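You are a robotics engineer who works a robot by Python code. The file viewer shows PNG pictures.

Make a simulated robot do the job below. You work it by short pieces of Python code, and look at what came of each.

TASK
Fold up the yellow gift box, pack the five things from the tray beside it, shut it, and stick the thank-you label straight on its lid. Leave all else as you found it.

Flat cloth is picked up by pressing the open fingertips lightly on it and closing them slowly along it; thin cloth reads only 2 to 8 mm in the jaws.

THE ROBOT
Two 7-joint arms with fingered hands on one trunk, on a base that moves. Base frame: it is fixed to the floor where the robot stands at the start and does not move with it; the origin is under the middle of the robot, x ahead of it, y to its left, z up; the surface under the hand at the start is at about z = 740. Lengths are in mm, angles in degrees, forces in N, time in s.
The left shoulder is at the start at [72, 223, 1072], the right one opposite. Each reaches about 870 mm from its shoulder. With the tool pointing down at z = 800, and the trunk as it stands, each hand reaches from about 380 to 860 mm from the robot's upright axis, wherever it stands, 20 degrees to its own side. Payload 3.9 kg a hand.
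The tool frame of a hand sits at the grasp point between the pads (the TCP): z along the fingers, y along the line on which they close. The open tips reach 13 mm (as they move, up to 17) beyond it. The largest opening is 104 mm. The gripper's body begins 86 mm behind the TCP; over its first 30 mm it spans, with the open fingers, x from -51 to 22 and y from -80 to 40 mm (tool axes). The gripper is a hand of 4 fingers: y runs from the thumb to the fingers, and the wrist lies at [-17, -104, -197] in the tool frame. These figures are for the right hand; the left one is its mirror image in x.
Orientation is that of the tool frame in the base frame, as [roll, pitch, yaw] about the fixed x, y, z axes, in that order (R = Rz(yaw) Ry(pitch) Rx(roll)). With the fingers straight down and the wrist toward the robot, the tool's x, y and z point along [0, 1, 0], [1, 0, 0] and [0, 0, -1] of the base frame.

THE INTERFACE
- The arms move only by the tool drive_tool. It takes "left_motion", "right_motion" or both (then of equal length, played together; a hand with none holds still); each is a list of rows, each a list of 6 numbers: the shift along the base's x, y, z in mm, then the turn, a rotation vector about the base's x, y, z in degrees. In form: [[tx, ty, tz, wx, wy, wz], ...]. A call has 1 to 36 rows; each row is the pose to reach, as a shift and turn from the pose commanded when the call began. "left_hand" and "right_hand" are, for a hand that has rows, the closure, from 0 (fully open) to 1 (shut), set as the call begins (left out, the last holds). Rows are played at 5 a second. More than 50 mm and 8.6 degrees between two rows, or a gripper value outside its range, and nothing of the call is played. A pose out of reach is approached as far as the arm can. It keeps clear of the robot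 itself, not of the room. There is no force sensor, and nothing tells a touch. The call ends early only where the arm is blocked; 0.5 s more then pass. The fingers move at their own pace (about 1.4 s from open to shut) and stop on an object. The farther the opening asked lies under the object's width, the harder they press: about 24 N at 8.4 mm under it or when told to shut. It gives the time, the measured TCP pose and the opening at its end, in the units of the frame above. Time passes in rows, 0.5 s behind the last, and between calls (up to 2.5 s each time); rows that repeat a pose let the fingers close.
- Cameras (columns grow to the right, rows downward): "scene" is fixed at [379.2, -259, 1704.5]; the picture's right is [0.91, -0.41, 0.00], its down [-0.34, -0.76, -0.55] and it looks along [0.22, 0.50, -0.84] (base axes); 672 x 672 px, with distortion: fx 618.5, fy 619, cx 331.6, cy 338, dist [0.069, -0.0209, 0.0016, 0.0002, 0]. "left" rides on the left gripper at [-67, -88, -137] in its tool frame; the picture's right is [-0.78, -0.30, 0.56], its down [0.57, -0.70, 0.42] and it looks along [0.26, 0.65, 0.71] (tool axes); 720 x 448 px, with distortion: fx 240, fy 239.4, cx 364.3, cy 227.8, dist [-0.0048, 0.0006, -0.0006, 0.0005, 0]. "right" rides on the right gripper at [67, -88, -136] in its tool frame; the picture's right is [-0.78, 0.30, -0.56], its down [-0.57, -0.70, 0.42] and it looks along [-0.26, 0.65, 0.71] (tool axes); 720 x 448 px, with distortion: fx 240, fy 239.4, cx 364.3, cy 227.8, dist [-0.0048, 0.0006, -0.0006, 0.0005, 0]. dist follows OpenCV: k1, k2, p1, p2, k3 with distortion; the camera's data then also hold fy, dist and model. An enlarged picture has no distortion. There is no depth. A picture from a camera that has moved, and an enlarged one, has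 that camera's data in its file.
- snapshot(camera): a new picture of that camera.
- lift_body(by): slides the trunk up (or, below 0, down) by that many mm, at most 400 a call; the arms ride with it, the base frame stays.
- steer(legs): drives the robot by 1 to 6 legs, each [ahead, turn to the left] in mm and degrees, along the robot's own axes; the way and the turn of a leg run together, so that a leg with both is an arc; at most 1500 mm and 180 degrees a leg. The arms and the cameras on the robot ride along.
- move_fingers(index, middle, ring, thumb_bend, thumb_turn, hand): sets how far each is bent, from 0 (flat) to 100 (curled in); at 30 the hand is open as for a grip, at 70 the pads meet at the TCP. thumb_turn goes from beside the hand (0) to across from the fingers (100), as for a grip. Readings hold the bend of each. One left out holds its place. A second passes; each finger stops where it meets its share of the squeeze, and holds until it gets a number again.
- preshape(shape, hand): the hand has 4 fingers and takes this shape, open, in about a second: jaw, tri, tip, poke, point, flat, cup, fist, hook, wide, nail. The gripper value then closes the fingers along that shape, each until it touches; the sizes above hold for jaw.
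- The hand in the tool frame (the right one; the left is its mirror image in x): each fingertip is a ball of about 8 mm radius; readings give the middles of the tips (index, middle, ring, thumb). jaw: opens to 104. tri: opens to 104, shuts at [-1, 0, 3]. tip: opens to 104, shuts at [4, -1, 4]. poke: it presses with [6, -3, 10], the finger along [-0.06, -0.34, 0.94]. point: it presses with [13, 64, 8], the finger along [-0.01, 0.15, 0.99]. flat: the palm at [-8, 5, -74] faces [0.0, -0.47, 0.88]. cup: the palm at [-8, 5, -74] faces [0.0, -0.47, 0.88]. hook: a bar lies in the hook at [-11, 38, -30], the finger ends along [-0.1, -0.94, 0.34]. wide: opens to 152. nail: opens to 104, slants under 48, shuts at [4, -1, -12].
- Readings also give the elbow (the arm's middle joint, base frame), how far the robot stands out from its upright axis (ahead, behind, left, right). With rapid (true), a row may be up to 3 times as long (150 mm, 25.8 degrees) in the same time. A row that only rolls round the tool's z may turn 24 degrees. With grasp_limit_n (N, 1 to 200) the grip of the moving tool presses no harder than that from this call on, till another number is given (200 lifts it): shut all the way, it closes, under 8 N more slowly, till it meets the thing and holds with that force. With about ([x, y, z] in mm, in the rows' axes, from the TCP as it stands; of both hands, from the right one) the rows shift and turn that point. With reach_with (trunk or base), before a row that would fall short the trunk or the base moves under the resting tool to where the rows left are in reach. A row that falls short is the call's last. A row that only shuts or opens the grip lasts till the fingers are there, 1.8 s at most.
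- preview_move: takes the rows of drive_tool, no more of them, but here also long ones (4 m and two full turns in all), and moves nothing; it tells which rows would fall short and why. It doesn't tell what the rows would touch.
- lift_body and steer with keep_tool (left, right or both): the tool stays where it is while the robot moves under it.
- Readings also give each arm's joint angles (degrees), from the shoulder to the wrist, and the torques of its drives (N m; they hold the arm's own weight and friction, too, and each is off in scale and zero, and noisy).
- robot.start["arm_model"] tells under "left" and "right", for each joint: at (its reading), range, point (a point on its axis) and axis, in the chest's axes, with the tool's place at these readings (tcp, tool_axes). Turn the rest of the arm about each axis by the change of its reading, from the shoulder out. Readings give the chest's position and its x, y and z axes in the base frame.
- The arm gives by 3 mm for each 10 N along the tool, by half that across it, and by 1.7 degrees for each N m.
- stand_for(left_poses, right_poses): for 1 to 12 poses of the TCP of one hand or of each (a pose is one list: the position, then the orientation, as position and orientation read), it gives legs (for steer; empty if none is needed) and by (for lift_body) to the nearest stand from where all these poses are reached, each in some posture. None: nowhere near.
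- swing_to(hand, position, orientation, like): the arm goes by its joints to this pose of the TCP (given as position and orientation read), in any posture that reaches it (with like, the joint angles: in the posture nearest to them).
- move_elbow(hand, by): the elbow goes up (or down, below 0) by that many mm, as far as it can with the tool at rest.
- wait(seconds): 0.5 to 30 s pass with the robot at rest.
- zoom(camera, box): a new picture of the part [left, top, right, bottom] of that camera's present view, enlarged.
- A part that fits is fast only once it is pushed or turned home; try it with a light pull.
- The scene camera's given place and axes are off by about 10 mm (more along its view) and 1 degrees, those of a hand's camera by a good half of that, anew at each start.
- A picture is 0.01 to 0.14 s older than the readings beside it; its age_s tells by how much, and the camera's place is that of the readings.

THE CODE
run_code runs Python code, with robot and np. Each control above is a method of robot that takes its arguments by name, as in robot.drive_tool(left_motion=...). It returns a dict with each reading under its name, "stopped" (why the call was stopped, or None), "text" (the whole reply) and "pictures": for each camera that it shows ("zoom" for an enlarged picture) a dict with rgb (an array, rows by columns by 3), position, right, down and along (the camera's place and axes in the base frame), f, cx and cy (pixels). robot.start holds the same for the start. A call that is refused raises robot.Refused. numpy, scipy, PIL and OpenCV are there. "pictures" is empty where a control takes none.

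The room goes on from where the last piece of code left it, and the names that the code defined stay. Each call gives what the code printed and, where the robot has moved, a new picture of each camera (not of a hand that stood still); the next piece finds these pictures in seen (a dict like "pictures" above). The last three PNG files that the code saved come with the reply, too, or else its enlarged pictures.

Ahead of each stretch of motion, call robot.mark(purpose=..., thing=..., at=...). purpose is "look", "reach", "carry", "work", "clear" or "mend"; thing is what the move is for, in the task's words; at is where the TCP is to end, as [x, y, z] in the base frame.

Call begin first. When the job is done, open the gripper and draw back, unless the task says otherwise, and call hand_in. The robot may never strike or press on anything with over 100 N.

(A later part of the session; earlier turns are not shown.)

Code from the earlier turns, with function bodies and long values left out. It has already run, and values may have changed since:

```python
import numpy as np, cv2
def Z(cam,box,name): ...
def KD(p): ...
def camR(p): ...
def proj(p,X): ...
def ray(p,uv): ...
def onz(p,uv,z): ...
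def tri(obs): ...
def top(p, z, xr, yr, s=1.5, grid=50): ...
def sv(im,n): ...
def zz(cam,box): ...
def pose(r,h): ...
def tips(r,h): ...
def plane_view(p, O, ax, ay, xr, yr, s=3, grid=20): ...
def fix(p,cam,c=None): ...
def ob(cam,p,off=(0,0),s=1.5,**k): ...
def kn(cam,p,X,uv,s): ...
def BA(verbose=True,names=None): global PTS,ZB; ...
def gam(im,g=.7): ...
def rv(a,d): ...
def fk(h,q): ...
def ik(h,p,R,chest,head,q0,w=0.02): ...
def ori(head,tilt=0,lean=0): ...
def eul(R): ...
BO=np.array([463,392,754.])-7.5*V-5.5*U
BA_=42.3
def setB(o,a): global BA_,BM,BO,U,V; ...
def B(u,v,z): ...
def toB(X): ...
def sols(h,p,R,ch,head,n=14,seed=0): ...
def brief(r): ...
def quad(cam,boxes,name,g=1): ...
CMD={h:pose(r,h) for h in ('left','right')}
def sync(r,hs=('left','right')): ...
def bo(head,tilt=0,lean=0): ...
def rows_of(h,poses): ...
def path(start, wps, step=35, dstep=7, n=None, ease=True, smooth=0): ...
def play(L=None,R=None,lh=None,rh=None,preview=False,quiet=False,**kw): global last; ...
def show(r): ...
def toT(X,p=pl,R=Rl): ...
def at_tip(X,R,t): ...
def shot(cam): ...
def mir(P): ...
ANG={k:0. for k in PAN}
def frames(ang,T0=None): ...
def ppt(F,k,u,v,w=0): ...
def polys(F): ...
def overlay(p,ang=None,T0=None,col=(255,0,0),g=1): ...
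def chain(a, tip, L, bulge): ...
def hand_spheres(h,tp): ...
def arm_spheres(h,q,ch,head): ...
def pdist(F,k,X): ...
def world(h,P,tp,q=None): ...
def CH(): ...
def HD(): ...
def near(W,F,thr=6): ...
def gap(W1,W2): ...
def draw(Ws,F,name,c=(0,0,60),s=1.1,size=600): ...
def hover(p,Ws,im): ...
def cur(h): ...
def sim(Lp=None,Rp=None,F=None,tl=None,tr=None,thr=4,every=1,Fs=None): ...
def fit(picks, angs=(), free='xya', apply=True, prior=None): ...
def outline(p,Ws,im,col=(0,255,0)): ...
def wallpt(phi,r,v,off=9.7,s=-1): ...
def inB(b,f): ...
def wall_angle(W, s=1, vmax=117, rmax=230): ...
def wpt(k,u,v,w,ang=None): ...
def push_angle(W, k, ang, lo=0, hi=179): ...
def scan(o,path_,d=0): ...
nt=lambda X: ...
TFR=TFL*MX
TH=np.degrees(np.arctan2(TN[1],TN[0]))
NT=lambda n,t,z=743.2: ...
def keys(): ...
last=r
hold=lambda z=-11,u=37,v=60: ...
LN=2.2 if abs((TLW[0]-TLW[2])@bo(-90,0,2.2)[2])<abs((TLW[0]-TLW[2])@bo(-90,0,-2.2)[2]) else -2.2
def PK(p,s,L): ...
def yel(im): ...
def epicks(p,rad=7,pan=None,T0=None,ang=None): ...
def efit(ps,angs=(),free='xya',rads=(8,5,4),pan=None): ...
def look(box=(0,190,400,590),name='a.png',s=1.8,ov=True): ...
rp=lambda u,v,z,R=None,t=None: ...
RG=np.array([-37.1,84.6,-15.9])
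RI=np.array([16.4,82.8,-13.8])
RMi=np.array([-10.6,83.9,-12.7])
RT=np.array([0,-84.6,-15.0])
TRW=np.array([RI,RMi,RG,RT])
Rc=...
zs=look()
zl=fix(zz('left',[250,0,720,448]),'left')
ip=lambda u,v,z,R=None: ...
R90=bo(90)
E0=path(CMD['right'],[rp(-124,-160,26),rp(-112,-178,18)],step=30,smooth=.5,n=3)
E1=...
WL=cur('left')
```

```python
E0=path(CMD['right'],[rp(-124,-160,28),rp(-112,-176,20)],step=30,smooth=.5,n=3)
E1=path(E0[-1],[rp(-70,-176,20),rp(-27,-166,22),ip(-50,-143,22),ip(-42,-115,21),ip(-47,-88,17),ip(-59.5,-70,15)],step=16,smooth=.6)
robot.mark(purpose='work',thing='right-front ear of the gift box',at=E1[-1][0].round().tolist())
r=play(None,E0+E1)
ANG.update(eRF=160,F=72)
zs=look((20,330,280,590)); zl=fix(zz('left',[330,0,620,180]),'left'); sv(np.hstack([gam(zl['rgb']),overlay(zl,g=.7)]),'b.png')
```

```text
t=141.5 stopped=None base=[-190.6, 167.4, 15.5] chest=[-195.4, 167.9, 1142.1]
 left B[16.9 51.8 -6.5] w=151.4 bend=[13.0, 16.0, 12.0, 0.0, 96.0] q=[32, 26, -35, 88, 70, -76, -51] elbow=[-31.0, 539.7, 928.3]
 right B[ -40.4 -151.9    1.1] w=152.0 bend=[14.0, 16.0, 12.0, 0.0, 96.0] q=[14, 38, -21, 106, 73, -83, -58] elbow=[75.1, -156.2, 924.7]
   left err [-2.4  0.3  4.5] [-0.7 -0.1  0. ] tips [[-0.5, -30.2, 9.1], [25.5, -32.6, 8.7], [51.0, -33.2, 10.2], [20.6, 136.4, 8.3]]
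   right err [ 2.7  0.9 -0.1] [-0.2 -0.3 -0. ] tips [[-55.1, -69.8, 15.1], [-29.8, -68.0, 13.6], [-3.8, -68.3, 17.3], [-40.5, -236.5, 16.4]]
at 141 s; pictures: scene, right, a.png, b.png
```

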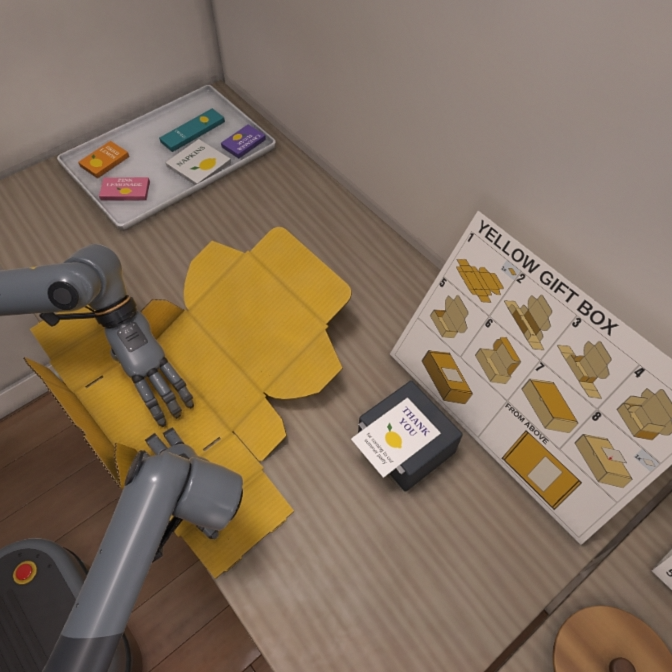

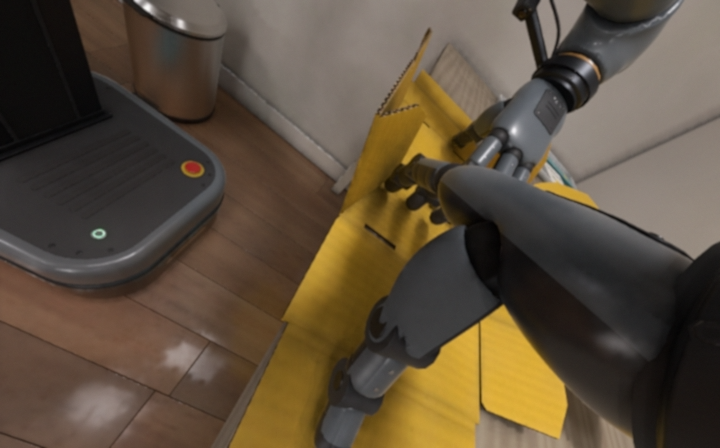

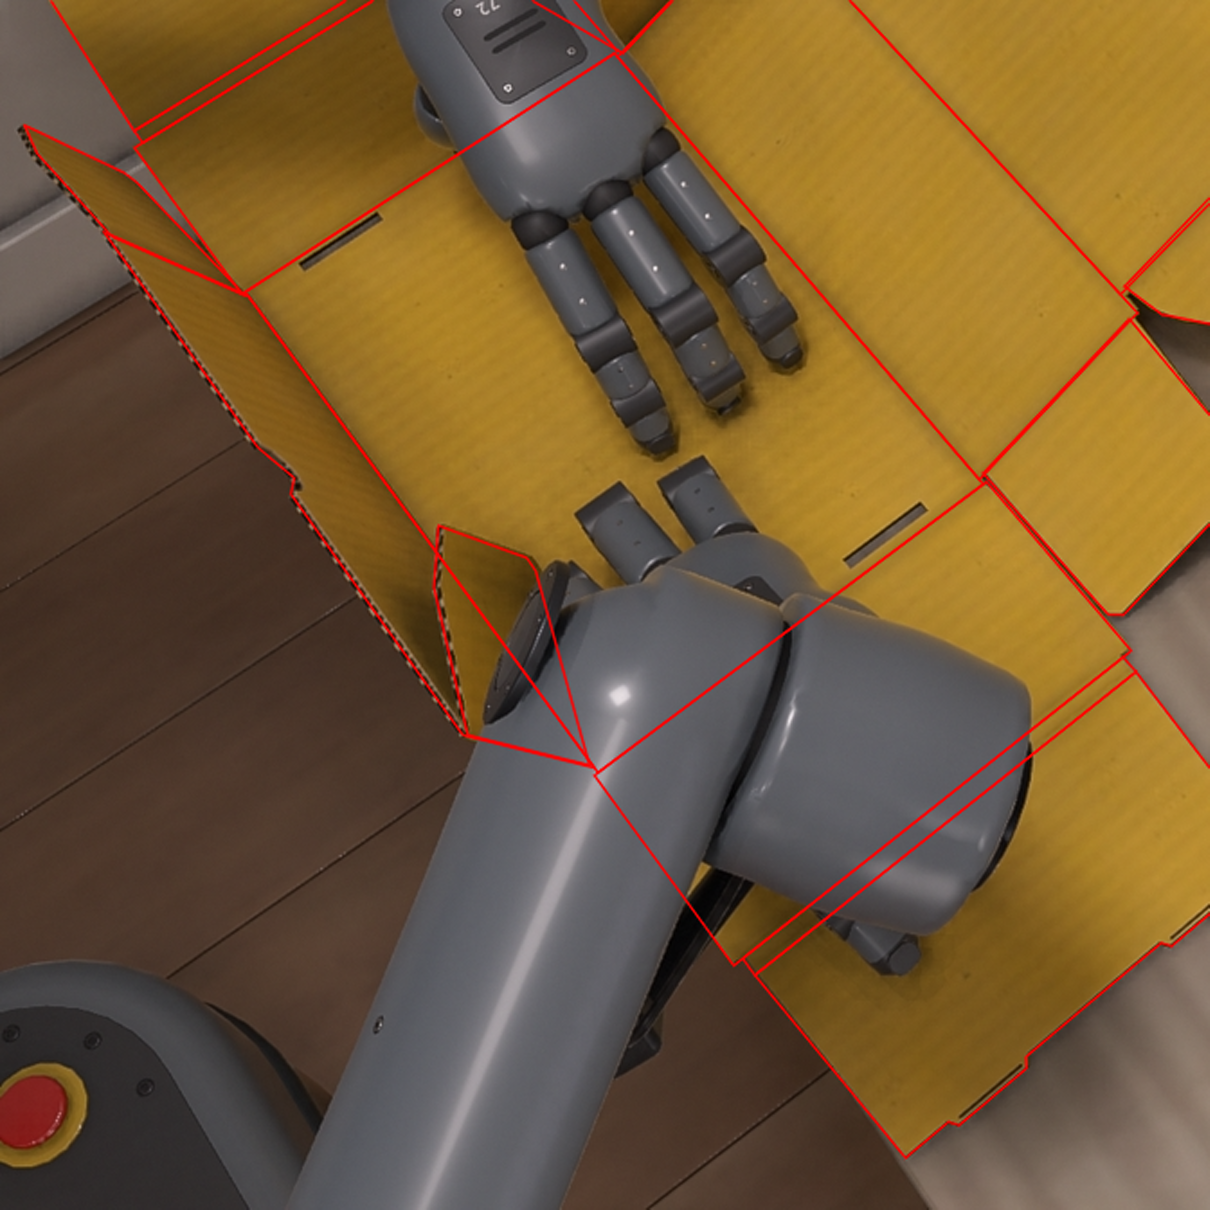

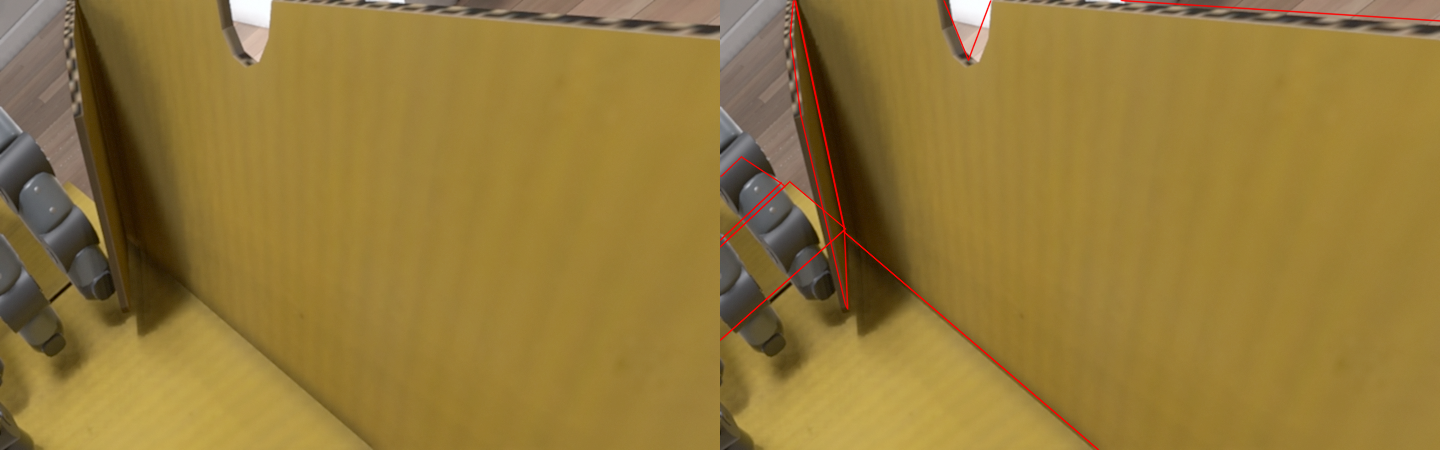

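```python
ANG.update(eRF=81,F=74)
TLW=np.array([[-15.6, 83.0, -15.1], [11.6, 84.0, -13.6], [36.5, 83.9, -17.0], [0.4, -83.2, -13.8]]); IX=TLW[0]
B4=(NT(350,211),TH)
prelid=inB(B4,lambda:at_tip(B(160,-235,75),bo(58,14),TFR[0]))
Rq=[ip(-62.5,-69,15)]+path(ip(-62.5,-69,15),[ip(-48,-92,18),ip(-42,-120,22),ip(-40,-160,35),ip(20,-200,62,bo(80)),prelid],step=34,smooth=.6)
Rr=ori(TH-84.7,0,4)
a0=at_tip(B(-8,-34,11.5),bo(-91,0,0),IX)
a1=at_tip(B(-67,-82,10.5),ori(TH-85,0,4),IX)
a2=at_tip(NT(350-72.3,211-86,753.7),Rr,IX)
Lq=[CMD['left']]*5+path(CMD['left'],[a0,a1],step=28,smooth=.2)
Lq+=path(Lq[-1],[a2],step=9)
print(len(Lq),len(Rq),nt(a1[0]+a1[1]@IX))
W=sim(Lq[:11],Rq,tl=TLW,tr=TRW,thr=3)
play(Lq,Rq,preview=True)
```

```text
16 12 (311, 126)
0 gap (24.1, 'idxT', 'ringT')  L {'base/idxT': -3.0, 'base/midT': -5.6, 'base/ringT': -3.1, 'sL/thT': -5.0, 'table/idxT': -1.0, 'table/midT': -3.6, 'table/ringT': -1.1, 'table/thT': -3.0} R {'eRF/idxP': -9.7, 'eRF/midP': -4.6, 'eRF/palm': -4.4}
1 gap (33.7, 'idxT', 'ringT')  L {'base/idxT': -3.0, 'base/midT': -5.6, 'base/ringT': -3.1, 'sL/thT': -5.0, 'table/idxT': -1.0, 'table/midT': -3.6, 'table/ringT': -1.1, 'table/thT': -3.0} R {'eRF/idxP': -8.3, 'eRF/midP': -9.5}
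2 gap (54.5, 'midM', 'ringT')  L {'base/idxT': -3.0, 'base/midT': -5.6, 'base/ringT': -3.1, 'sL/thT': -5.0, 'table/idxT': -1.0, 'table/midT': -3.6, 'table/ringT': -1.1, 'table/thT': -3.0} R {'eRF/idxP': -9.7, 'eRF/idxM': -6.5, 'eRF/midP': -6.5}
3 gap (83.5, 'midM', 'ringT')  L {'base/idxT': -3.0, 'base/midT': -5.6, 'base/ringT': -3.1, 'sL/thT': -5.0, 'table/idxT': -1.0, 'table/midT': -3.6, 'table/ringT': -1.1, 'table/thT': -3.0} R {'eRF/idxT': -0.1, 'eRF/midM': -7.4, 'eRF/midT': -7.4}
4 gap (111.8, 'midM', 'ringT')  L {'base/idxT': -3.0, 'base/midT': -5.6, 'base/ringT': -3.1, 'sL/thT': -5.0, 'table/idxT': -1.0, 'table/midT': -3.6, 'table/ringT': -1.1, 'table/thT': -3.0} R {}
5 gap (132.0, 'midM', 'midT')  L {'base/idxT': 2.3, 'base/midT': 0.6, 'sL/thT': 0.8, 'table/midT': 2.6, 'table/thT': 2.8} R {}
6 gap (138.4, 'midM', 'idxT')  L {'base/midT': 2.5, 'base/thT': 2.5, 'sL/thT': 2.5} R {}
7 gap (142.1, 'ringM', 'idxT')  L {'base/midT': 2.8, 'base/thT': 2.5} R {}
8 gap (154.3, 'ringM', 'idxT')  L {'base/idxT': 2.9, 'base/thT': 2.5} R {}
9 gap (174.9, 'ringM', 'idxT')  L {'base/idxT': 2.8, 'base/thT': 2.5} R {}
10 gap (195.5, 'ringT', 'idxT')  L {'base/idxT': 2.8, 'base/thT': 2.5} R {}
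11 gap (205.0, 'ringT', 'idxT')  L {'base/idxT': 2.8, 'base/thT': 2.5} R {}
q {'left': array([ 20.2,  25.9, -42.2, 109.1,  50.8, -70.4, -34.9]), 'right': array([ 22. ,  39.1,  -2. ,  76.2,  82.3, -71.8, -61.3])}
every row is in reach
left fingertips at the last pose, as now bent (base frame): [[238.0, 191.0, 753.0], [263.0, 199.0, 755.0], [287.0, 207.0, 759.0], [196.0, 353.0, 755.0]]
right fingertips at the last pose, as now bent (base frame): [[498.0, 93.0, 805.0], [523.0, 87.0, 804.0], [548.0, 79.0, 808.0], [464.0, -65.0, 764.0]]
at 141 s; pictures: scene
```

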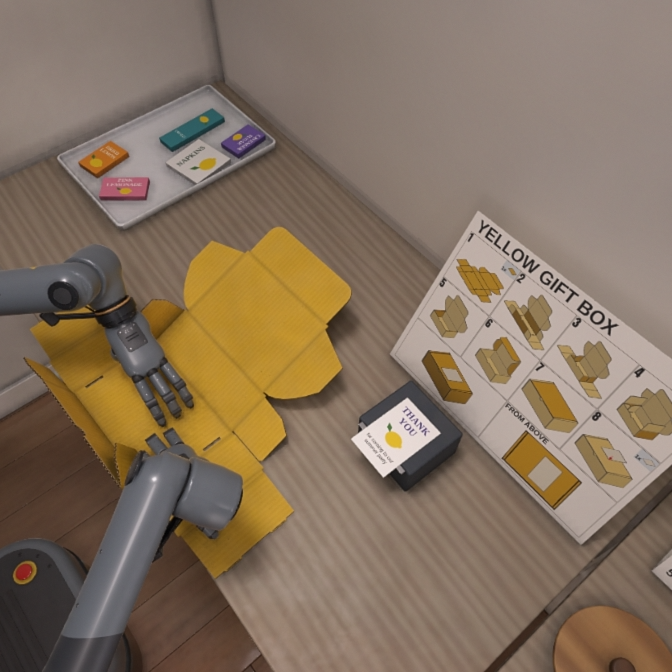

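```python
prelid=inB(B4,lambda:at_tip(B(135,-228,75),bo(58,14),TFR[0]))
Rq=[ip(-62.5,-69,15)]+path(ip(-62.5,-69,15),[ip(-48,-92,18),ip(-42,-120,22),ip(-40,-160,35),ip(20,-200,62,bo(80)),prelid],step=34,smooth=.6)
a2=at_tip(NT(350-74,211-86,753.7),Rr,IX)
Lq=[CMD['left']]*5+path(CMD['left'],[a0,a1],step=28,smooth=.2); Lq+=path(Lq[-1],[a2],step=10)
robot.mark(purpose='mend',thing='yellow gift box',at=Lq[-1][0].round().tolist())
r=play(Lq,Rq)
setB(*B4)
zs=fix(zz('scene',[0,200,400,600]),'scene'); efit([zs],angs=('F','K','lid','eRF'),rads=(12,7,4)); zs=look()
```

```text
t=145.8 stopped=None base=[-190.6, 167.4, 15.5] chest=[-193.3, 169.9, 1143.1]
 left B[-90.7   4.3  -2.2] w=150.9 bend=[14.0, 16.0, 12.0, 0.0, 96.0] q=[16, 28, -44, 116, 47, -70, -31] elbow=[-112.0, 540.7, 896.8]
 right B[  65.5 -311.5   27.5] w=151.4 bend=[13.0, 16.0, 12.0, 0.0, 96.0] q=[16, 39, 0, 85, 81, -72, -58] elbow=[82.9, -167.8, 934.7]
   left err [-0.8  1.6  1.3] [ 0.1 -0.1  0.1] tips [[-102.2, -79.1, 10.6], [-76.0, -78.7, 11.6], [-51.1, -77.6, 17.2], [-96.7, 88.3, 11.6]]
   right err [ 0.2 -0.1 -0.3] [-0.2  0.   0.1] tips [[96.1, -239.2, 60.7], [118.3, -252.5, 59.9], [139.2, -268.1, 63.3], [17.2, -382.3, 21.9]]
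n,t [349.9 208.1] head 0.6 zrp [0. 0. 0.] {'F': 71.6, 'K': 22.9, 'lid': -1.0, 'eRF': 81.9} med res 0.68 {'F': 20, 'tuck': 26, 'eRF': 6, 'eLB': 7, 'eRB': 8, 'dL': 15, 'dR': 14, 'sL': 1, 'iL': 12, 'sR': 8, 'iR': 21}
at 146 s; pictures: scene, right, left, a.png
```

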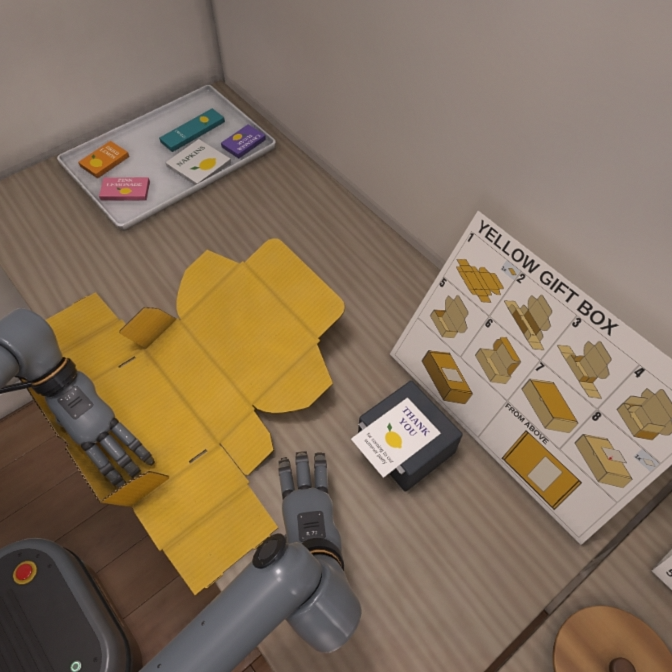

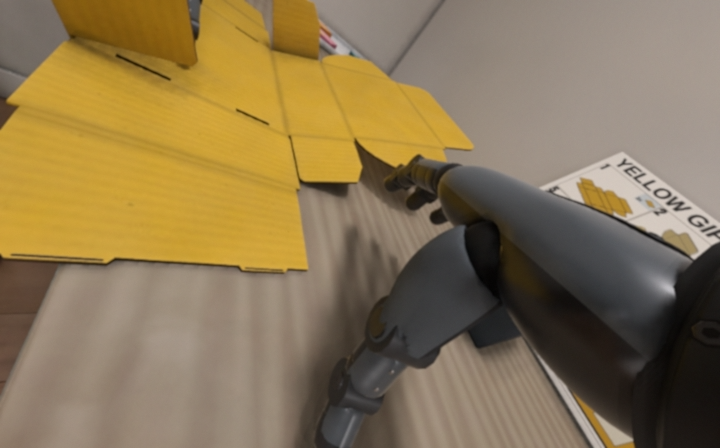

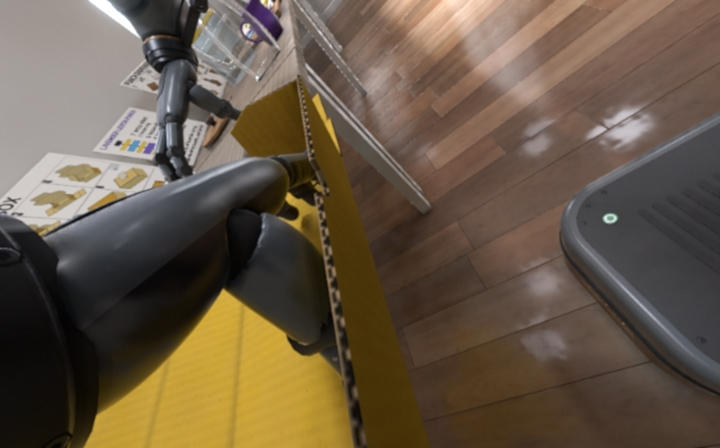

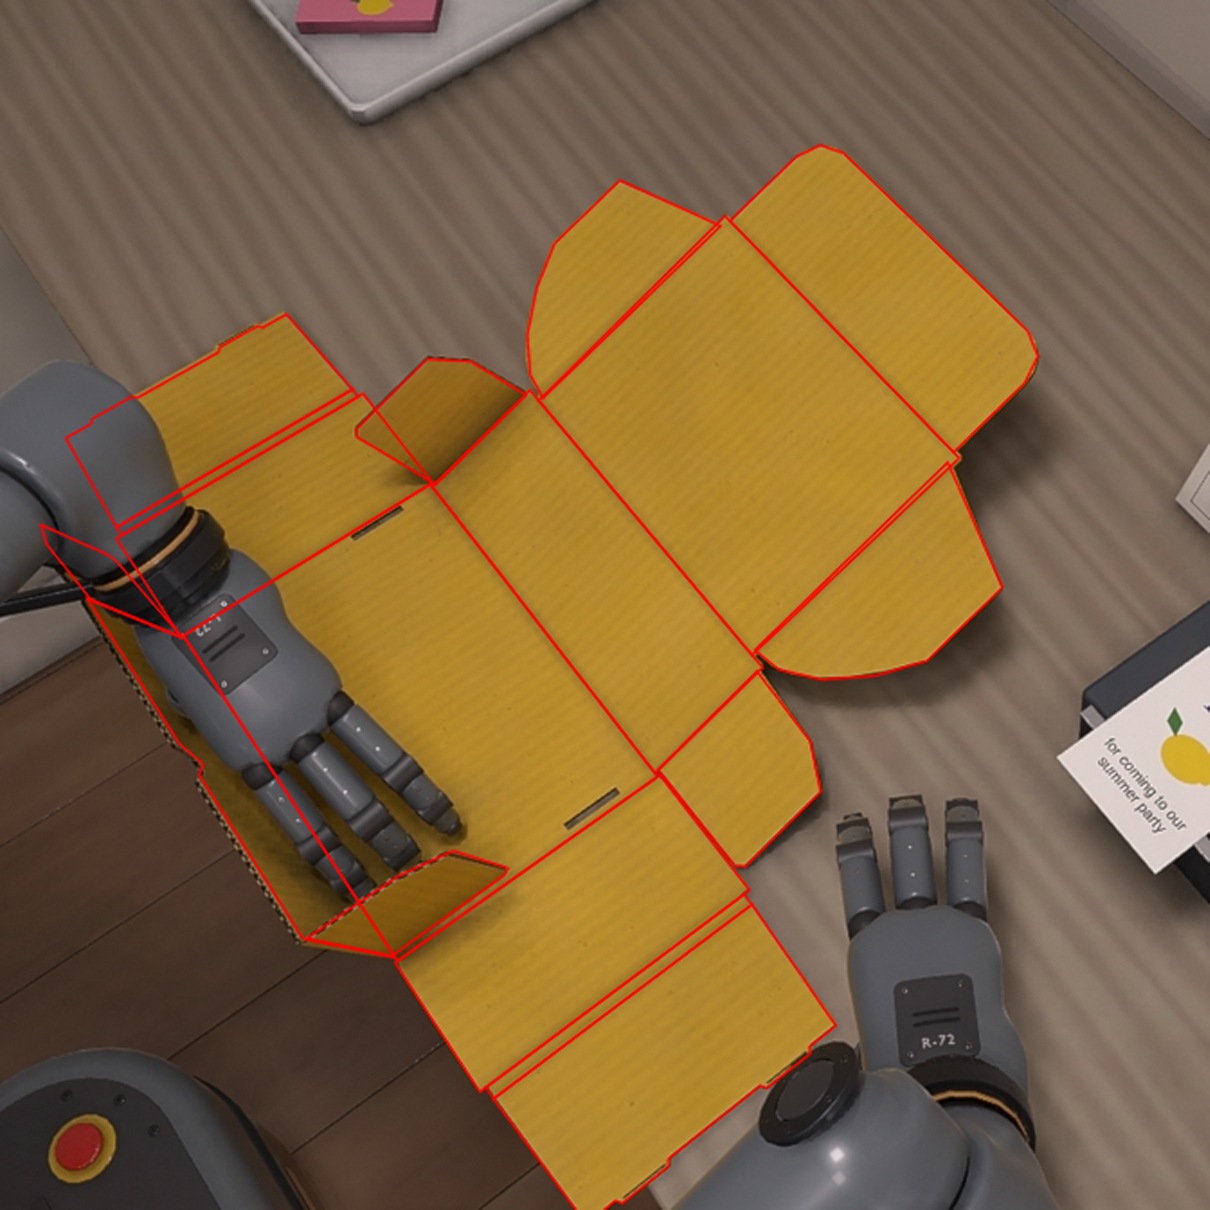

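```python
def seat(tu,tv,tilt,z=-11,hd=-90):
    P0=(B(tu,tv,z),bo(hd,0,LN)); X=P0[0]+P0[1]@TLW[1]
    return at_tip(X,bo(hd,tilt,LN),TLW[1])
qL=np.array(last['left_joint angles'])
for tu,tv,tilt,hd in ((18,110,-10,-90),(18,110,-14,-90),(18,110,-17,-90),(18,110,0,-90),(12,110,-14,-90),(15,110,-14,-85)):
    P=seat(tu,tv,tilt,-6.5,hd); q,e=ik('left',P[0],P[1],CH(),HD(),qL); Wl=world('left',P,TLW,q); out={}
    for K in (range(23,93,3) if tilt else (80,83,86,89,92)):
        for k,d in near(Wl,frames({**ANG,'K':K}),12).items():
            if k.split('/')[0] in('base','table','sL'): continue
            if d<out.get(k,(99,))[0]: out[k]=(d,K)
        if not tilt: print('   K',K,{k:d for k,d in near(Wl,frames({**ANG,'K':K}),6).items() if k[:3]=='eLB'})
    print(tu,tv,tilt,hd,q.round(),out)
P=seat(18,110,0,-6.5); draw([world('left',P,TLW,ik('left',P[0],P[1],CH(),HD(),qL)[0])],frames({**ANG,'K':86}),'a.png',c=(20,90,90),s=1.5)
```

```text
18 110 -10 -90 [ 29.  32. -36.  99.  65. -84. -45.] {'eLB/palm': (8.1, 50), 'eLB/thB': (0.7, 71), 'K/palm': (5.9, 92), 'lid/palm': (2.4, 92), 'dL/palm': (1.1, 92), 'dL/wrist': (-7.3, 92), 'dL/j6': (-4.7, 92), 'K/ringP': (9.8, 92), 'K/ringM': (11.7, 92), 'lid/ringP': (9.7, 92)}
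18 110 -14 -90 [ 31.  32. -38.  99.  63. -86. -42.] {'eLB/thB': (4.5, 68), 'K/palm': (7.7, 92), 'lid/palm': (1.7, 92), 'dL/palm': (0.9, 92), 'dL/wrist': (-7.3, 92), 'dL/j6': (-2.6, 92), 'K/ringP': (9.8, 92), 'K/ringM': (11.7, 92), 'lid/ringP': (9.5, 92), 'lid/wrist': (6.0, 92)}
18 110 -17 -90 [ 33.  32. -39.  99.  61. -88. -40.] {'eLB/thB': (7.8, 68), 'lid/palm': (1.2, 92), 'lid/wrist': (0.9, 92), 'dL/palm': (0.7, 92), 'dL/wrist': (-7.4, 92), 'dL/j6': (-1.1, 92), 'K/ringP': (9.8, 92), 'K/ringM': (11.6, 92), 'K/palm': (9.1, 92), 'lid/ringP': (9.4, 92)}
   K 80 {'eLB/thB': -1.3, 'eLB/palm': -4.9}
   K 83 {'eLB/thB': -0.2, 'eLB/palm': -3.7}
   K 86 {'eLB/thB': 0.8, 'eLB/palm': -2.8}
   K 89 {'eLB/thB': 1.8, 'eLB/palm': -2.0}
   K 92 {'eLB/thB': 2.5, 'eLB/palm': -1.4}
18 110 0 -90 [ 25.  32. -31.  96.  71. -79. -53.] {'eLB/thB': (-1.3, 80), 'eLB/palm': (-4.9, 80), 'pL/thT': (4.0, 80), 'iL/thT': (9.9, 80), 'dL/wrist': (-4.2, 92), 'K/palm': (3.8, 92), 'lid/palm': (3.6, 92), 'dL/palm': (1.9, 92), 'K/ringP': (10.3, 92), 'K/ringM': (11.9, 92), 'lid/ringP': (11.2, 92), 'dL/j6': (7.9, 92)}
12 110 -14 -90 [ 30.  33. -38. 100.  62. -86. -41.] {'eLB/thB': (7.3, 71), 'dL/wrist': (-1.3, 92), 'lid/palm': (7.7, 92), 'lid/wrist': (10.8, 92), 'dL/palm': (6.9, 92), 'dL/j6': (2.7, 92)}
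15 110 -14 -85 [ 30.  32. -37. 101.  60. -85. -37.] {'eLB/thB': (7.0, 71), 'K/ringM': (8.1, 92), 'K/ringT': (9.1, 92), 'K/ringP': (8.1, 92), 'K/palm': (7.8, 92), 'lid/palm': (3.2, 92), 'dL/palm': (4.5, 92), 'dL/wrist': (-0.2, 92), 'lid/ringP': (8.7, 92), 'lid/wrist': (11.5, 92), 'dL/j6': (4.6, 92)}
at 146 s; pictures: a.png
```

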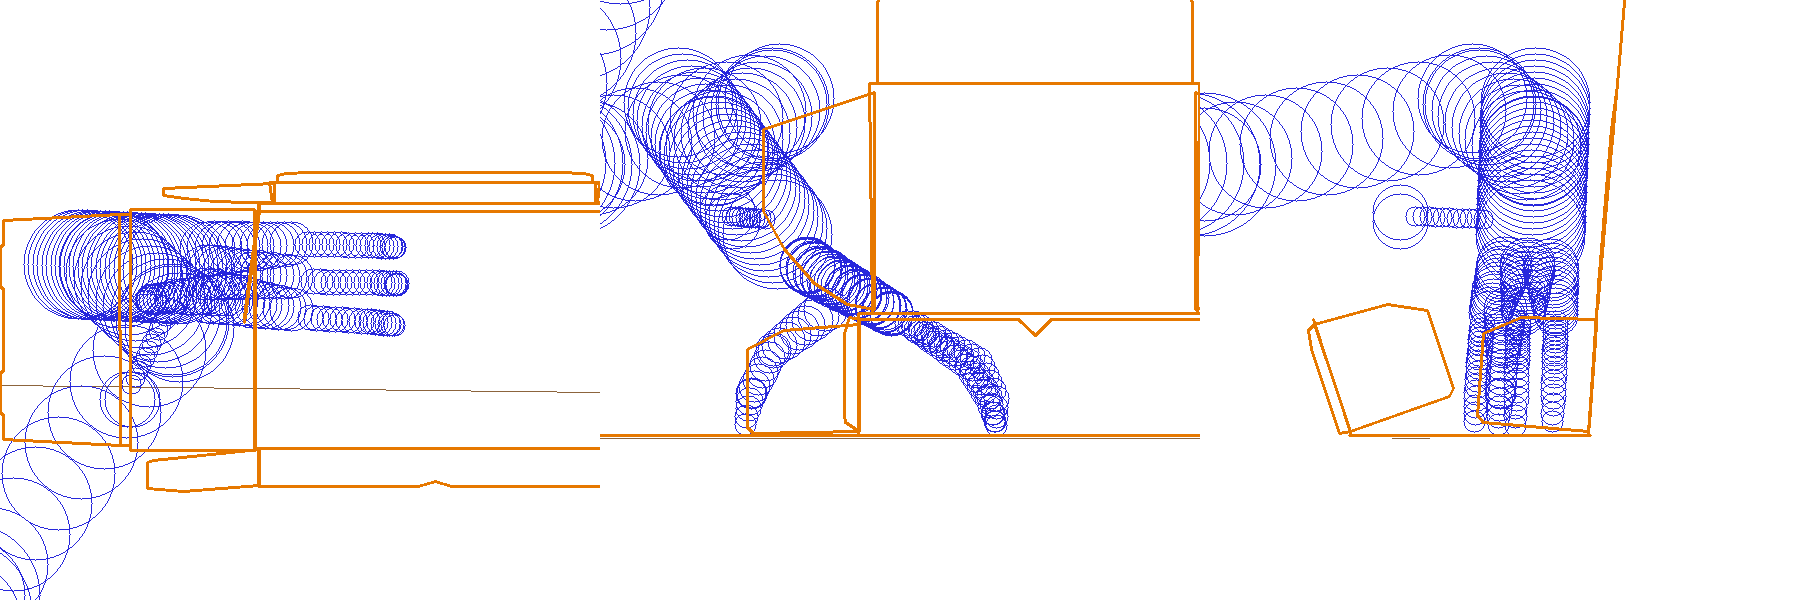

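```python
def push2(W,key,pans,ang,lo=0,hi=120,st=1.):
    X,r,N=W
    for a in np.arange(hi,lo,-st):
        F=frames({**ang,key:a})
        for k in pans:
            R_,t_=F[k];zz_=np.abs(((X-t_)@R_)[:,2]+1)-1-r;m=np.where(zz_<0)[0]
            if len(m):
                d,Y=pdist(F,k,X[m]);d=d-r[m]
                if d.min()<0: i=d.argmin();return round(float(a),1),k,N[m[i]],Y[i,:2].round().tolist()
FI=TFR[0]
kp=lambda a,r_,v,hd,tl=24,off=9.7,ln=0: at_tip(wallpt(a,r_,v,off,s=1),bo(hd,tl,ln),FI)
K0=path(CMD['right'],[at_tip(B(190,-205,38),bo(56,22),FI),at_tip(B(226,-152,31),bo(56,23),FI)],step=30,smooth=.5)
K1=path(K0[-1],[kp(30,168,-150,58),kp(42,172,-150,66),kp(55,175,-150,76),kp(68,175,-150,86),kp(78,175,-150,92,off=16),kp(87,175,-150,95,off=31)],step=24,smooth=.6)
q=np.array(last['right_joint angles'])
for i,P in enumerate(K0+K1):
    q,e=ik('right',P[0],P[1],CH(),HD(),q); Wr=world('right',P,TFR,q)
    a=push2(Wr,'K',['K','lid','dR','eRB','tuck'],ANG,lo=15,hi=100)
    print(i,'e%.0f'%e,q.round(),a,near(Wr,frames({**ANG,'K':max(23,a[0]+1) if a else 23}),6), 'lab',round((np.linalg.norm(Wr[0]-[579,85,816],axis=1)-Wr[1]).min()))
```

```text
0 e0 [ 17.  38.  -0.  82.  81. -71. -60.] None {} lab 38
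1 e0 [ 20.  36.  -1.  76.  82. -69. -64.] None {} lab 28
2 e0 [ 24.  33.  -1.  68.  84. -68. -69.] None {} lab 19
3 e0 [ 28.  30.  -1.  60.  85. -66. -74.] None {} lab 17
4 e0 [ 31.  28.  -2.  56.  84. -64. -75.] (18.0, 'dR', 'idxT', [212.0, -178.0]) {} lab 15
5 e0 [ 34.  26.  -3.  52.  84. -63. -76.] (23.0, 'dR', 'idxM', [216.0, -177.0]) {'dR/idxM': 1.5, 'dR/idxT': 5.2} lab 11
6 e0 [ 36.  26.  -3.  50.  84. -62. -77.] (24.0, 'dR', 'idxM', [217.0, -178.0]) {'dR/idxP': 1.3, 'dR/idxM': 1.3} lab 9
7 e0 [ 36.  26.  -3.  51.  84. -63. -76.] (28.0, 'dR', 'idxP', [220.0, -183.0]) {'dR/idxP': 0.9, 'dR/idxM': 0.9} lab 3
8 e0 [ 36.  27.  -3.  54.  84. -64. -74.] (35.0, 'dR', 'idxP', [230.0, -183.0]) {'dR/idxP': 1.4, 'dR/idxM': 1.8, 'dR/thT': 1.6} lab 4
9 e0 [ 37.  28.  -3.  55.  85. -68. -73.] (45.0, 'dR', 'thT', [213.0, -175.0]) {'dR/thT': 2.0} lab 23
10 e0 [ 40.  30.  -3.  52.  87. -74. -76.] (54.0, 'dR', 'thT', [223.0, -179.0]) {'dR/thT': 1.5} lab 45
11 e0 [ 45.  31.  -3.  48.  89. -82. -80.] (62.0, 'dR', 'thT', [232.0, -184.0]) {'dR/thT': 0.1} lab 67
12 e0 [ 48.  32.  -4.  45.  91. -88. -83.] (69.0, 'dR', 'thT', [241.0, -188.0]) {'dR/thT': 0.1} lab 86
13 e0 [ 50.  32.  -5.  43.  92. -95. -86.] (71.0, 'dR', 'idxM', [267.0, -181.0]) {'dR/idxP': 1.6, 'dR/idxM': 0.9, 'dR/idxT': 3.4} lab 102
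14 e0 [  51.   33.   -5.   43.   93. -100.  -88.] (77.0, 'dR', 'idxM', [270.0, -181.0]) {'dR/idxP': 2.5, 'dR/idxM': 1.1, 'dR/idxT': 1.4} lab 114
15 e0 [  51.   33.   -6.   44.   93. -102.  -88.] (80.0, 'dR', 'idxM', [265.0, -164.0]) {'dR/idxP': 2.7, 'dR/idxM': 0.1, 'dR/idxT': 0.1} lab 120
at 146 s; pictures: none, as the robot has not moved
```

```python
FT=TFR[3]
kt=lambda a,r_,v,hd,tl=24,off=9.7,ln=0: at_tip(wallpt(a,r_,v,off,s=1),bo(hd,tl,ln),FT)
K0=path(CMD['right'],[at_tip(B(178,-200,40),bo(48,22),FI),at_tip(B(218,-145,30),bo(44,24),FI)],step=30,smooth=.5)
K1=path(K0[-1],[kt(28,118,-142,44),kt(40,124,-138,48),kt(52,130,-138,58),kt(64,138,-140,70),kt(76,144,-142,80),kt(87,146,-142,84)],step=24,smooth=.6)
LAB=np.array([np.array([579,85,816.])*(1-s)+np.array([596,11,816.])*s for s in np.linspace(0,1,8)]+[np.array([579,85,816.])*(1-s)+np.array([690,111,816.])*s for s in np.linspace(0,1,8)]+[[607,112,z] for z in (750,780,810)])
def labgap(W): return round(float((np.linalg.norm(W[0][:,None]-LAB[None],axis=2)-W[1][:,None]).min()))
q=np.array(last['right_joint angles'])
for i,P in enumerate(K0+K1):
    q,e=ik('right',P[0],P[1],CH(),HD(),q); Wr=world('right',P,TFR,q)
    a=push2(Wr,'K',['K','lid','dR','eRB','tuck'],ANG,lo=15,hi=100)
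    print(i,'e%.0f'%e,q.round(),a,near(Wr,frames({**ANG,'K':max(23,a[0]+1) if a else 23}),7), 'lab',labgap(Wr))
```

```text
0 e0 [ 16.  38.  -0.  84.  81. -70. -59.] None {} lab 39
1 e0 [ 16.  35.  -0.  82.  80. -66. -59.] None {} lab 33
2 e0 [ 16.  32.  -1.  80.  79. -61. -60.] None {} lab 29
3 e0 [ 17.  29.  -1.  78.  77. -57. -60.] None {} lab 31
4 e0 [ 18.  26.  -3.  76.  75. -53. -59.] (21.0, 'dR', 'idxT', [203.0, -173.0]) {'eRB/thT': 6.3, 'dR/idxM': 3.1, 'dR/idxT': 1.5} lab 35
5 e0 [ 20.  24.  -4.  75.  73. -51. -57.] (25.0, 'dR', 'idxM', [203.0, -172.0]) {'eRB/thM': 5.8, 'eRB/thT': 5.2, 'dR/idxP': 4.4, 'dR/idxM': 0.1, 'dR/idxT': 6.6} lab 40
6 e0 [ 20.  23.  -5.  74.  72. -49. -57.] (27.0, 'dR', 'idxP', [201.0, -172.0]) {'eRB/thM': 5.8, 'eRB/thT': 6.8, 'dR/idxP': 1.1, 'dR/idxM': 1.1} lab 39
7 e0 [ 21.  23.  -5.  73.  71. -49. -56.] (29.0, 'dR', 'idxP', [206.0, -171.0]) {'dR/idxP': 1.1, 'dR/idxM': 3.3, 'dR/thT': 5.3} lab 35
8 e0 [ 23.  23.  -6.  73.  70. -49. -54.] (34.0, 'dR', 'idxP', [210.0, -173.0]) {'dR/idxP': 1.2, 'dR/thT': 5.4} lab 31
9 e0 [ 25.  24.  -6.  74.  72. -53. -55.] (43.0, 'dR', 'idxP', [212.0, -180.0]) {'dR/idxP': 0.9, 'dR/thM': 2.7, 'dR/thT': 3.7} lab 35
10 e0 [ 27.  26.  -5.  72.  76. -59. -59.] (51.0, 'dR', 'idxP', [219.0, -183.0]) {'dR/idxP': 1.6, 'dR/thM': 2.0, 'dR/thT': 3.0} lab 44
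11 e0 [ 30.  27.  -5.  69.  81. -65. -64.] (57.0, 'dR', 'thM', [209.0, -173.0]) {'dR/idxP': 2.3, 'dR/thM': 1.3, 'dR/thT': 2.6, 'dR/palm': 6.7} lab 53
12 e0 [ 34.  28.  -5.  66.  84. -72. -68.] (62.0, 'dR', 'thM', [216.0, -174.0]) {'dR/idxP': 4.7, 'dR/thM': 0.7, 'dR/thT': 1.8} lab 63
13 e0 [ 37.  28.  -5.  63.  87. -78. -72.] (68.0, 'dR', 'thM', [221.0, -170.0]) {'dR/thM': 1.4, 'dR/thT': 1.7} lab 74
14 e0 [ 39.  29.  -5.  61.  89. -84. -75.] (76.0, 'dR', 'thT', [222.0, -142.0]) {'dR/thM': 4.5, 'dR/thT': 1.2} lab 87
15 e0 [ 37.  30.  -5.  65.  91. -86. -75.] (83.0, 'dR', 'thT', [224.0, -142.0]) {'dR/thM': 6.0, 'dR/thT': 0.8} lab 98
16 e0 [ 36.  30.  -5.  67.  91. -87. -74.] (87.0, 'dR', 'thT', [225.0, -142.0]) {'dR/thT': 1.3} lab 104
at 146 s; pictures: none, as the robot has not moved
```

```python
SU,SV=12,108
Ls=path(CMD['left'],[seat(SU-25,SV-45,-7,8,-88),seat(SU,SV,-12,4)],step=30,smooth=.5)+[seat(SU,SV,-12,-5),seat(SU,SV,-12,-11.5)]
W=sim(Ls,K0,tl=TLW,tr=TFR,thr=3)
robot.mark(purpose='reach',thing='back wall and lid of the gift box',at=K0[-1][0].round().tolist())
r=robot.preshape(shape='flat',hand='right'); last=r; print(r['right_fingertips'])
K0=path(CMD['right'],[at_tip(B(178,-200,40),bo(48,22),FI),at_tip(B(216,-147,29),bo(44,24),FI)],step=30,smooth=.5,n=len(Ls))
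r=play(Ls,K0)
if r['stopped'] is None and toB(pose(r,'left')[0])[2]-toB(CMD['left'][0])[2]>2:
    robot.mark(purpose='work',thing='back wall and lid of the gift box',at=K1[-1][0].round().tolist())
    r=play(None,K1); ANG['K']=86
    zs=look((0,150,400,550))
```

```text
0 gap (196.6, 'ringM', 'thT')  L {} R {}
1 gap (196.9, 'ringM', 'thT')  L {} R {}
2 gap (198.8, 'ringM', 'thT')  L {} R {}
3 gap (198.7, 'ringM', 'thT')  L {} R {}
4 gap (198.4, 'ringM', 'thT')  L {} R {'dR/idxT': 1.3}
5 gap (199.2, 'ringM', 'thT')  L {} R {'dR/idxM': -5.2, 'dR/idxT': -0.5}
6 gap (199.6, 'ringM', 'thT')  L {} R {'dR/idxP': -5.0, 'dR/idxM': -7.5, 'dR/thT': 2.6}
7 gap (199.7, 'ringM', 'thT')  L {'base/midT': 0.4, 'base/ringT': 2.8, 'table/midT': 2.4} R {'dR/idxP': -5.0, 'dR/idxM': -7.5, 'dR/thT': 2.6}
8 gap (200.0, 'ringM', 'thT')  L {'base/idxT': -3.3, 'base/midT': -6.1, 'base/ringT': -3.7, 'table/idxT': -1.3, 'table/midT': -4.1, 'table/ringT': -1.7} R {'dR/idxP': -5.0, 'dR/idxM': -7.5, 'dR/thT': 2.6}
q {'left': array([ 29.7,  32.9, -37.7,  99.8,  63.5, -83.8, -42.9]), 'right': array([ 20.3,  23.5,  -4.9,  73.9,  71.9, -49.4, -56.9])}
[[15.7, 94.8, -23.9], [-11.0, 102.6, -17.2], [-38.5, 95.0, -20.8], [51.2, 49.7, -45.5]]
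t=149.0 stopped=None base=[-190.6, 167.4, 15.5] chest=[-193.9, 169.4, 1142.5]
 left B[ 13.3 108.9   9.2] w=151.1 bend=[13.0, 15.0, 12.0, 0.0, 96.0] q=[29, 33, -37, 100, 64, -84, -44] elbow=[-57.0, 572.1, 937.4]
 right B[ 171.4 -211.3  -30.7] w=0.0 bend=[0.0, 0.0, 0.0, 70.0, 0.0] q=[20, 24, -5, 74, 73, -50, -57] elbow=[89.0, -94.3, 903.4]
   left err [ 0.6 -0.1  3. ] [-1.1 -0.3 -0.1] tips [[-1.9, 25.1, 7.9], [24.0, 22.5, 8.2], [49.7, 23.3, 8.8], [13.9, 189.0, 38.6]]
   right err [-0.5  0.1  1.7] [ 0.3 -0.   0. ] tips [[215.2, -145.5, 29.9], [242.6, -158.5, 30.2], [255.2, -184.7, 30.9], [165.2, -159.5, 35.1]]
t=152.2 stopped=None base=[-190.6, 167.4, 15.5] chest=[-194.3, 169.6, 1142.4]
 left B[ 14.  108.   10.2] w=151.0 bend=[13.0, 16.0, 12.0, 0.0, 96.0] q=[29, 33, -36, 100, 65, -84, -44] elbow=[-57.0, 572.1, 937.4]
 right B[ 133.7 -179.6   82.1] w=0.0 bend=[0.0, 0.0, 0.0, 70.0, 0.0] q=[36, 31, -6, 67, 92, -87, -74] elbow=[163.6, -91.0, 966.4]
   left err [ 1.3 -1.   4. ] [-1.5 -0.5 -0.2] tips [[-1.4, 24.2, 9.4], [24.4, 24.1, 7.4], [50.1, 22.2, 10.5], [14.8, 188.3, 39.0]]
   right err [-0.4 -0.9  1.6] [-0.1 -0.1 -0.2] tips [[125.0, -100.7, 142.2], [154.3, -93.2, 142.6], [180.8, -105.2, 143.5], [95.5, -143.5, 147.5]]
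at 152 s; pictures: scene, right, left, a.png
```

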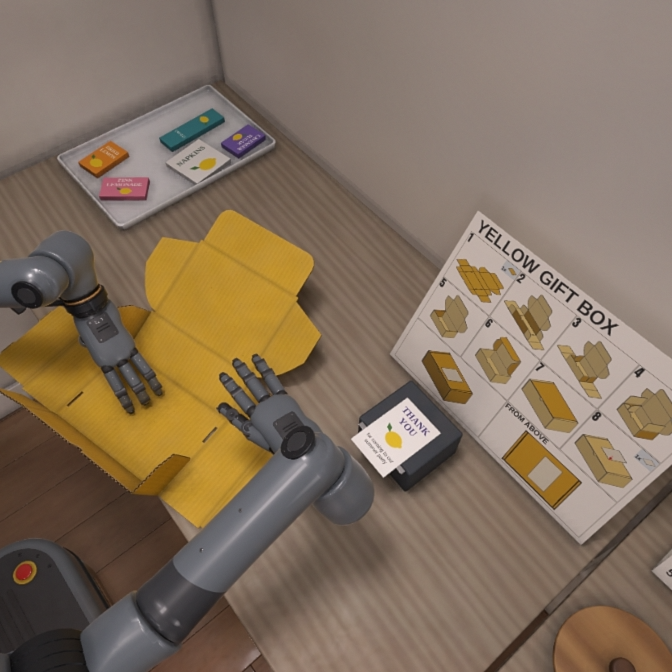

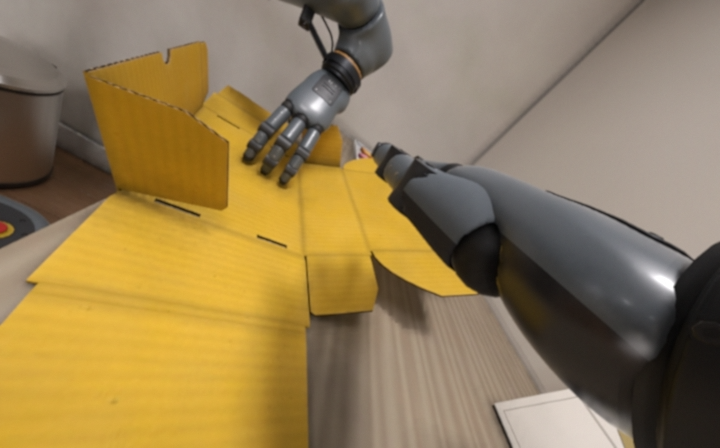

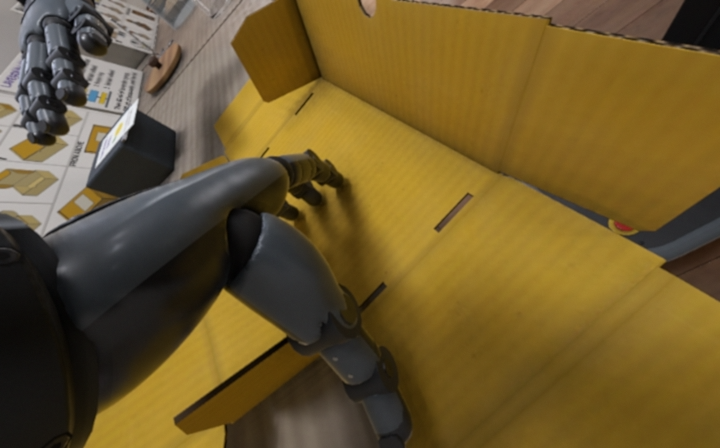

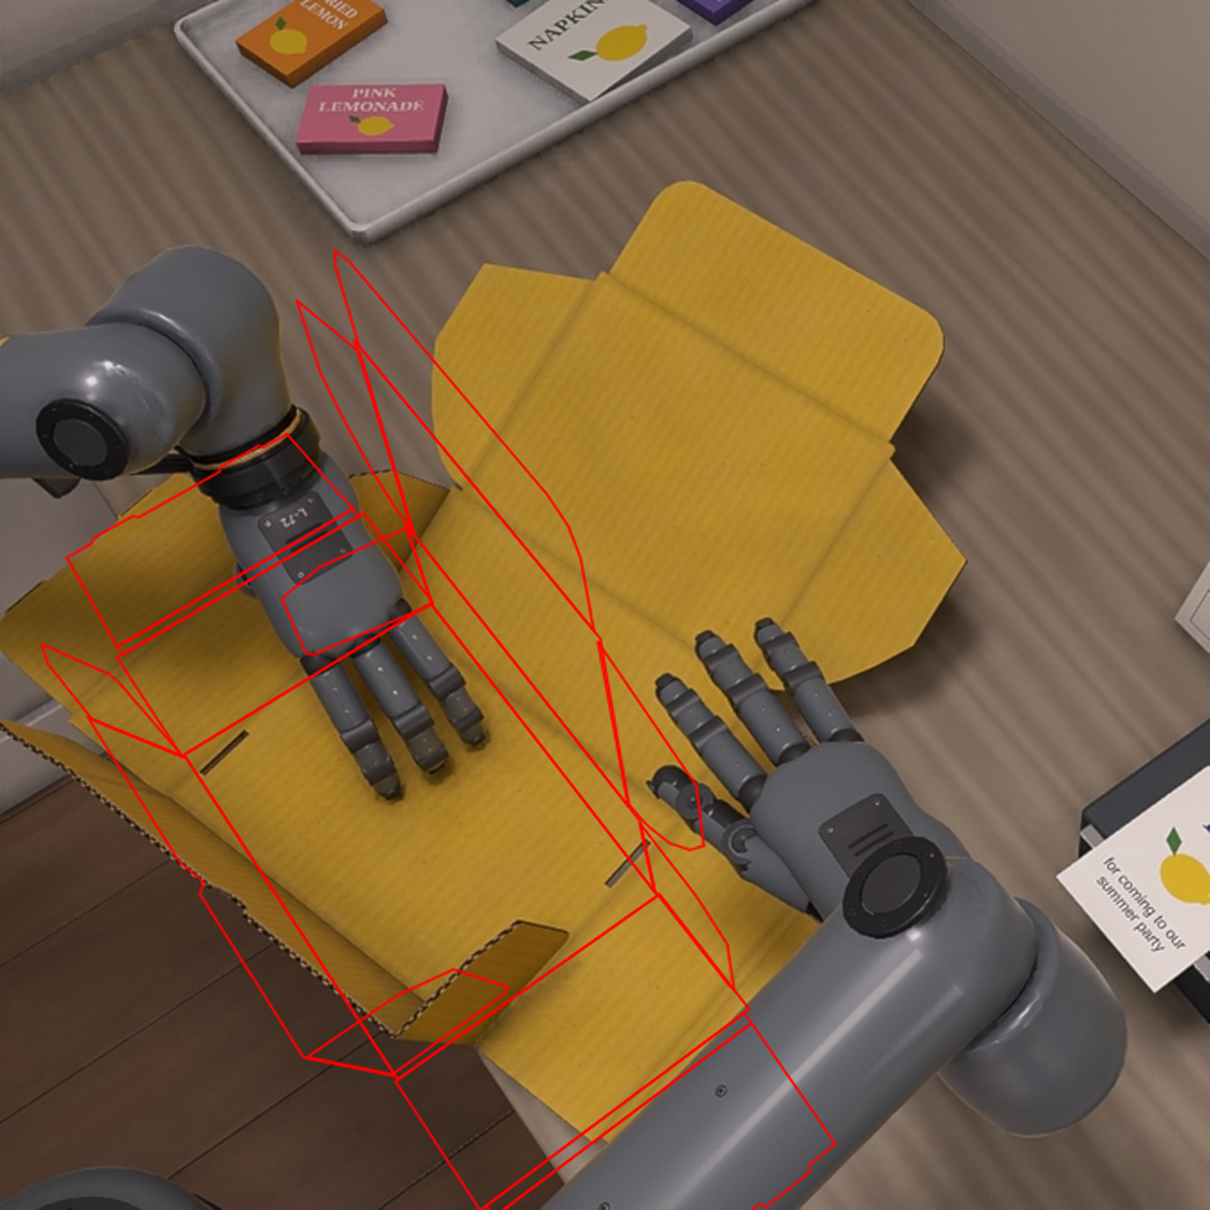

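```python
ANG['K']=23; b1=(BO.copy(),BA_)
piv=B(24,24,0); a=17
setB(piv+rv([0,0,1],a)@(BO-piv),BA_+a)
zs=fix(zz('scene',[0,170,400,570]),'scene')
pk=PK(fix(zz('scene',(0,150,400,550)),'scene'),1.8,[('dR',283.3,-181.2,966,562),('dL',283.3,181.2,485,265),('lid',314,110,603,272),('lid',314,-110,895,446),('F',-160,-117.7,397,1036)])
fit(pk,angs=('K',))
efit([zs],angs=('F','K','lid','eRF','dR'),rads=(10,6,4)); zs=look((0,170,400,570))
print(toB(tips(last,'left')))
```

```text
shift [ 2.8  9.3  0.   0.   0.  -2.8] {'K': np.float64(28.0)} res mm [1.  1.1 1.6 2.6 1.2]
n,t [358.9 211.3] head 14.9 zrp [0. 0. 0.] {'F': 71.1, 'K': 30.1, 'lid': -3.1, 'eRF': 65.8, 'dR': 0.5} med res 0.39 {'F': 23, 'K': 5, 'tuck': 26, 'eLF': 4, 'eRF': 5, 'eLB': 4, 'dL': 15, 'dR': 13, 'iL': 15, 'sR': 9, 'pR': 10}
[[ -4.9  23.1   9.4]
 [ 20.1  16.6   7.4]
 [ 44.5   8.5  10.5]
 [ 51.3 178.1  39. ]]
at 152 s; pictures: a.png
```

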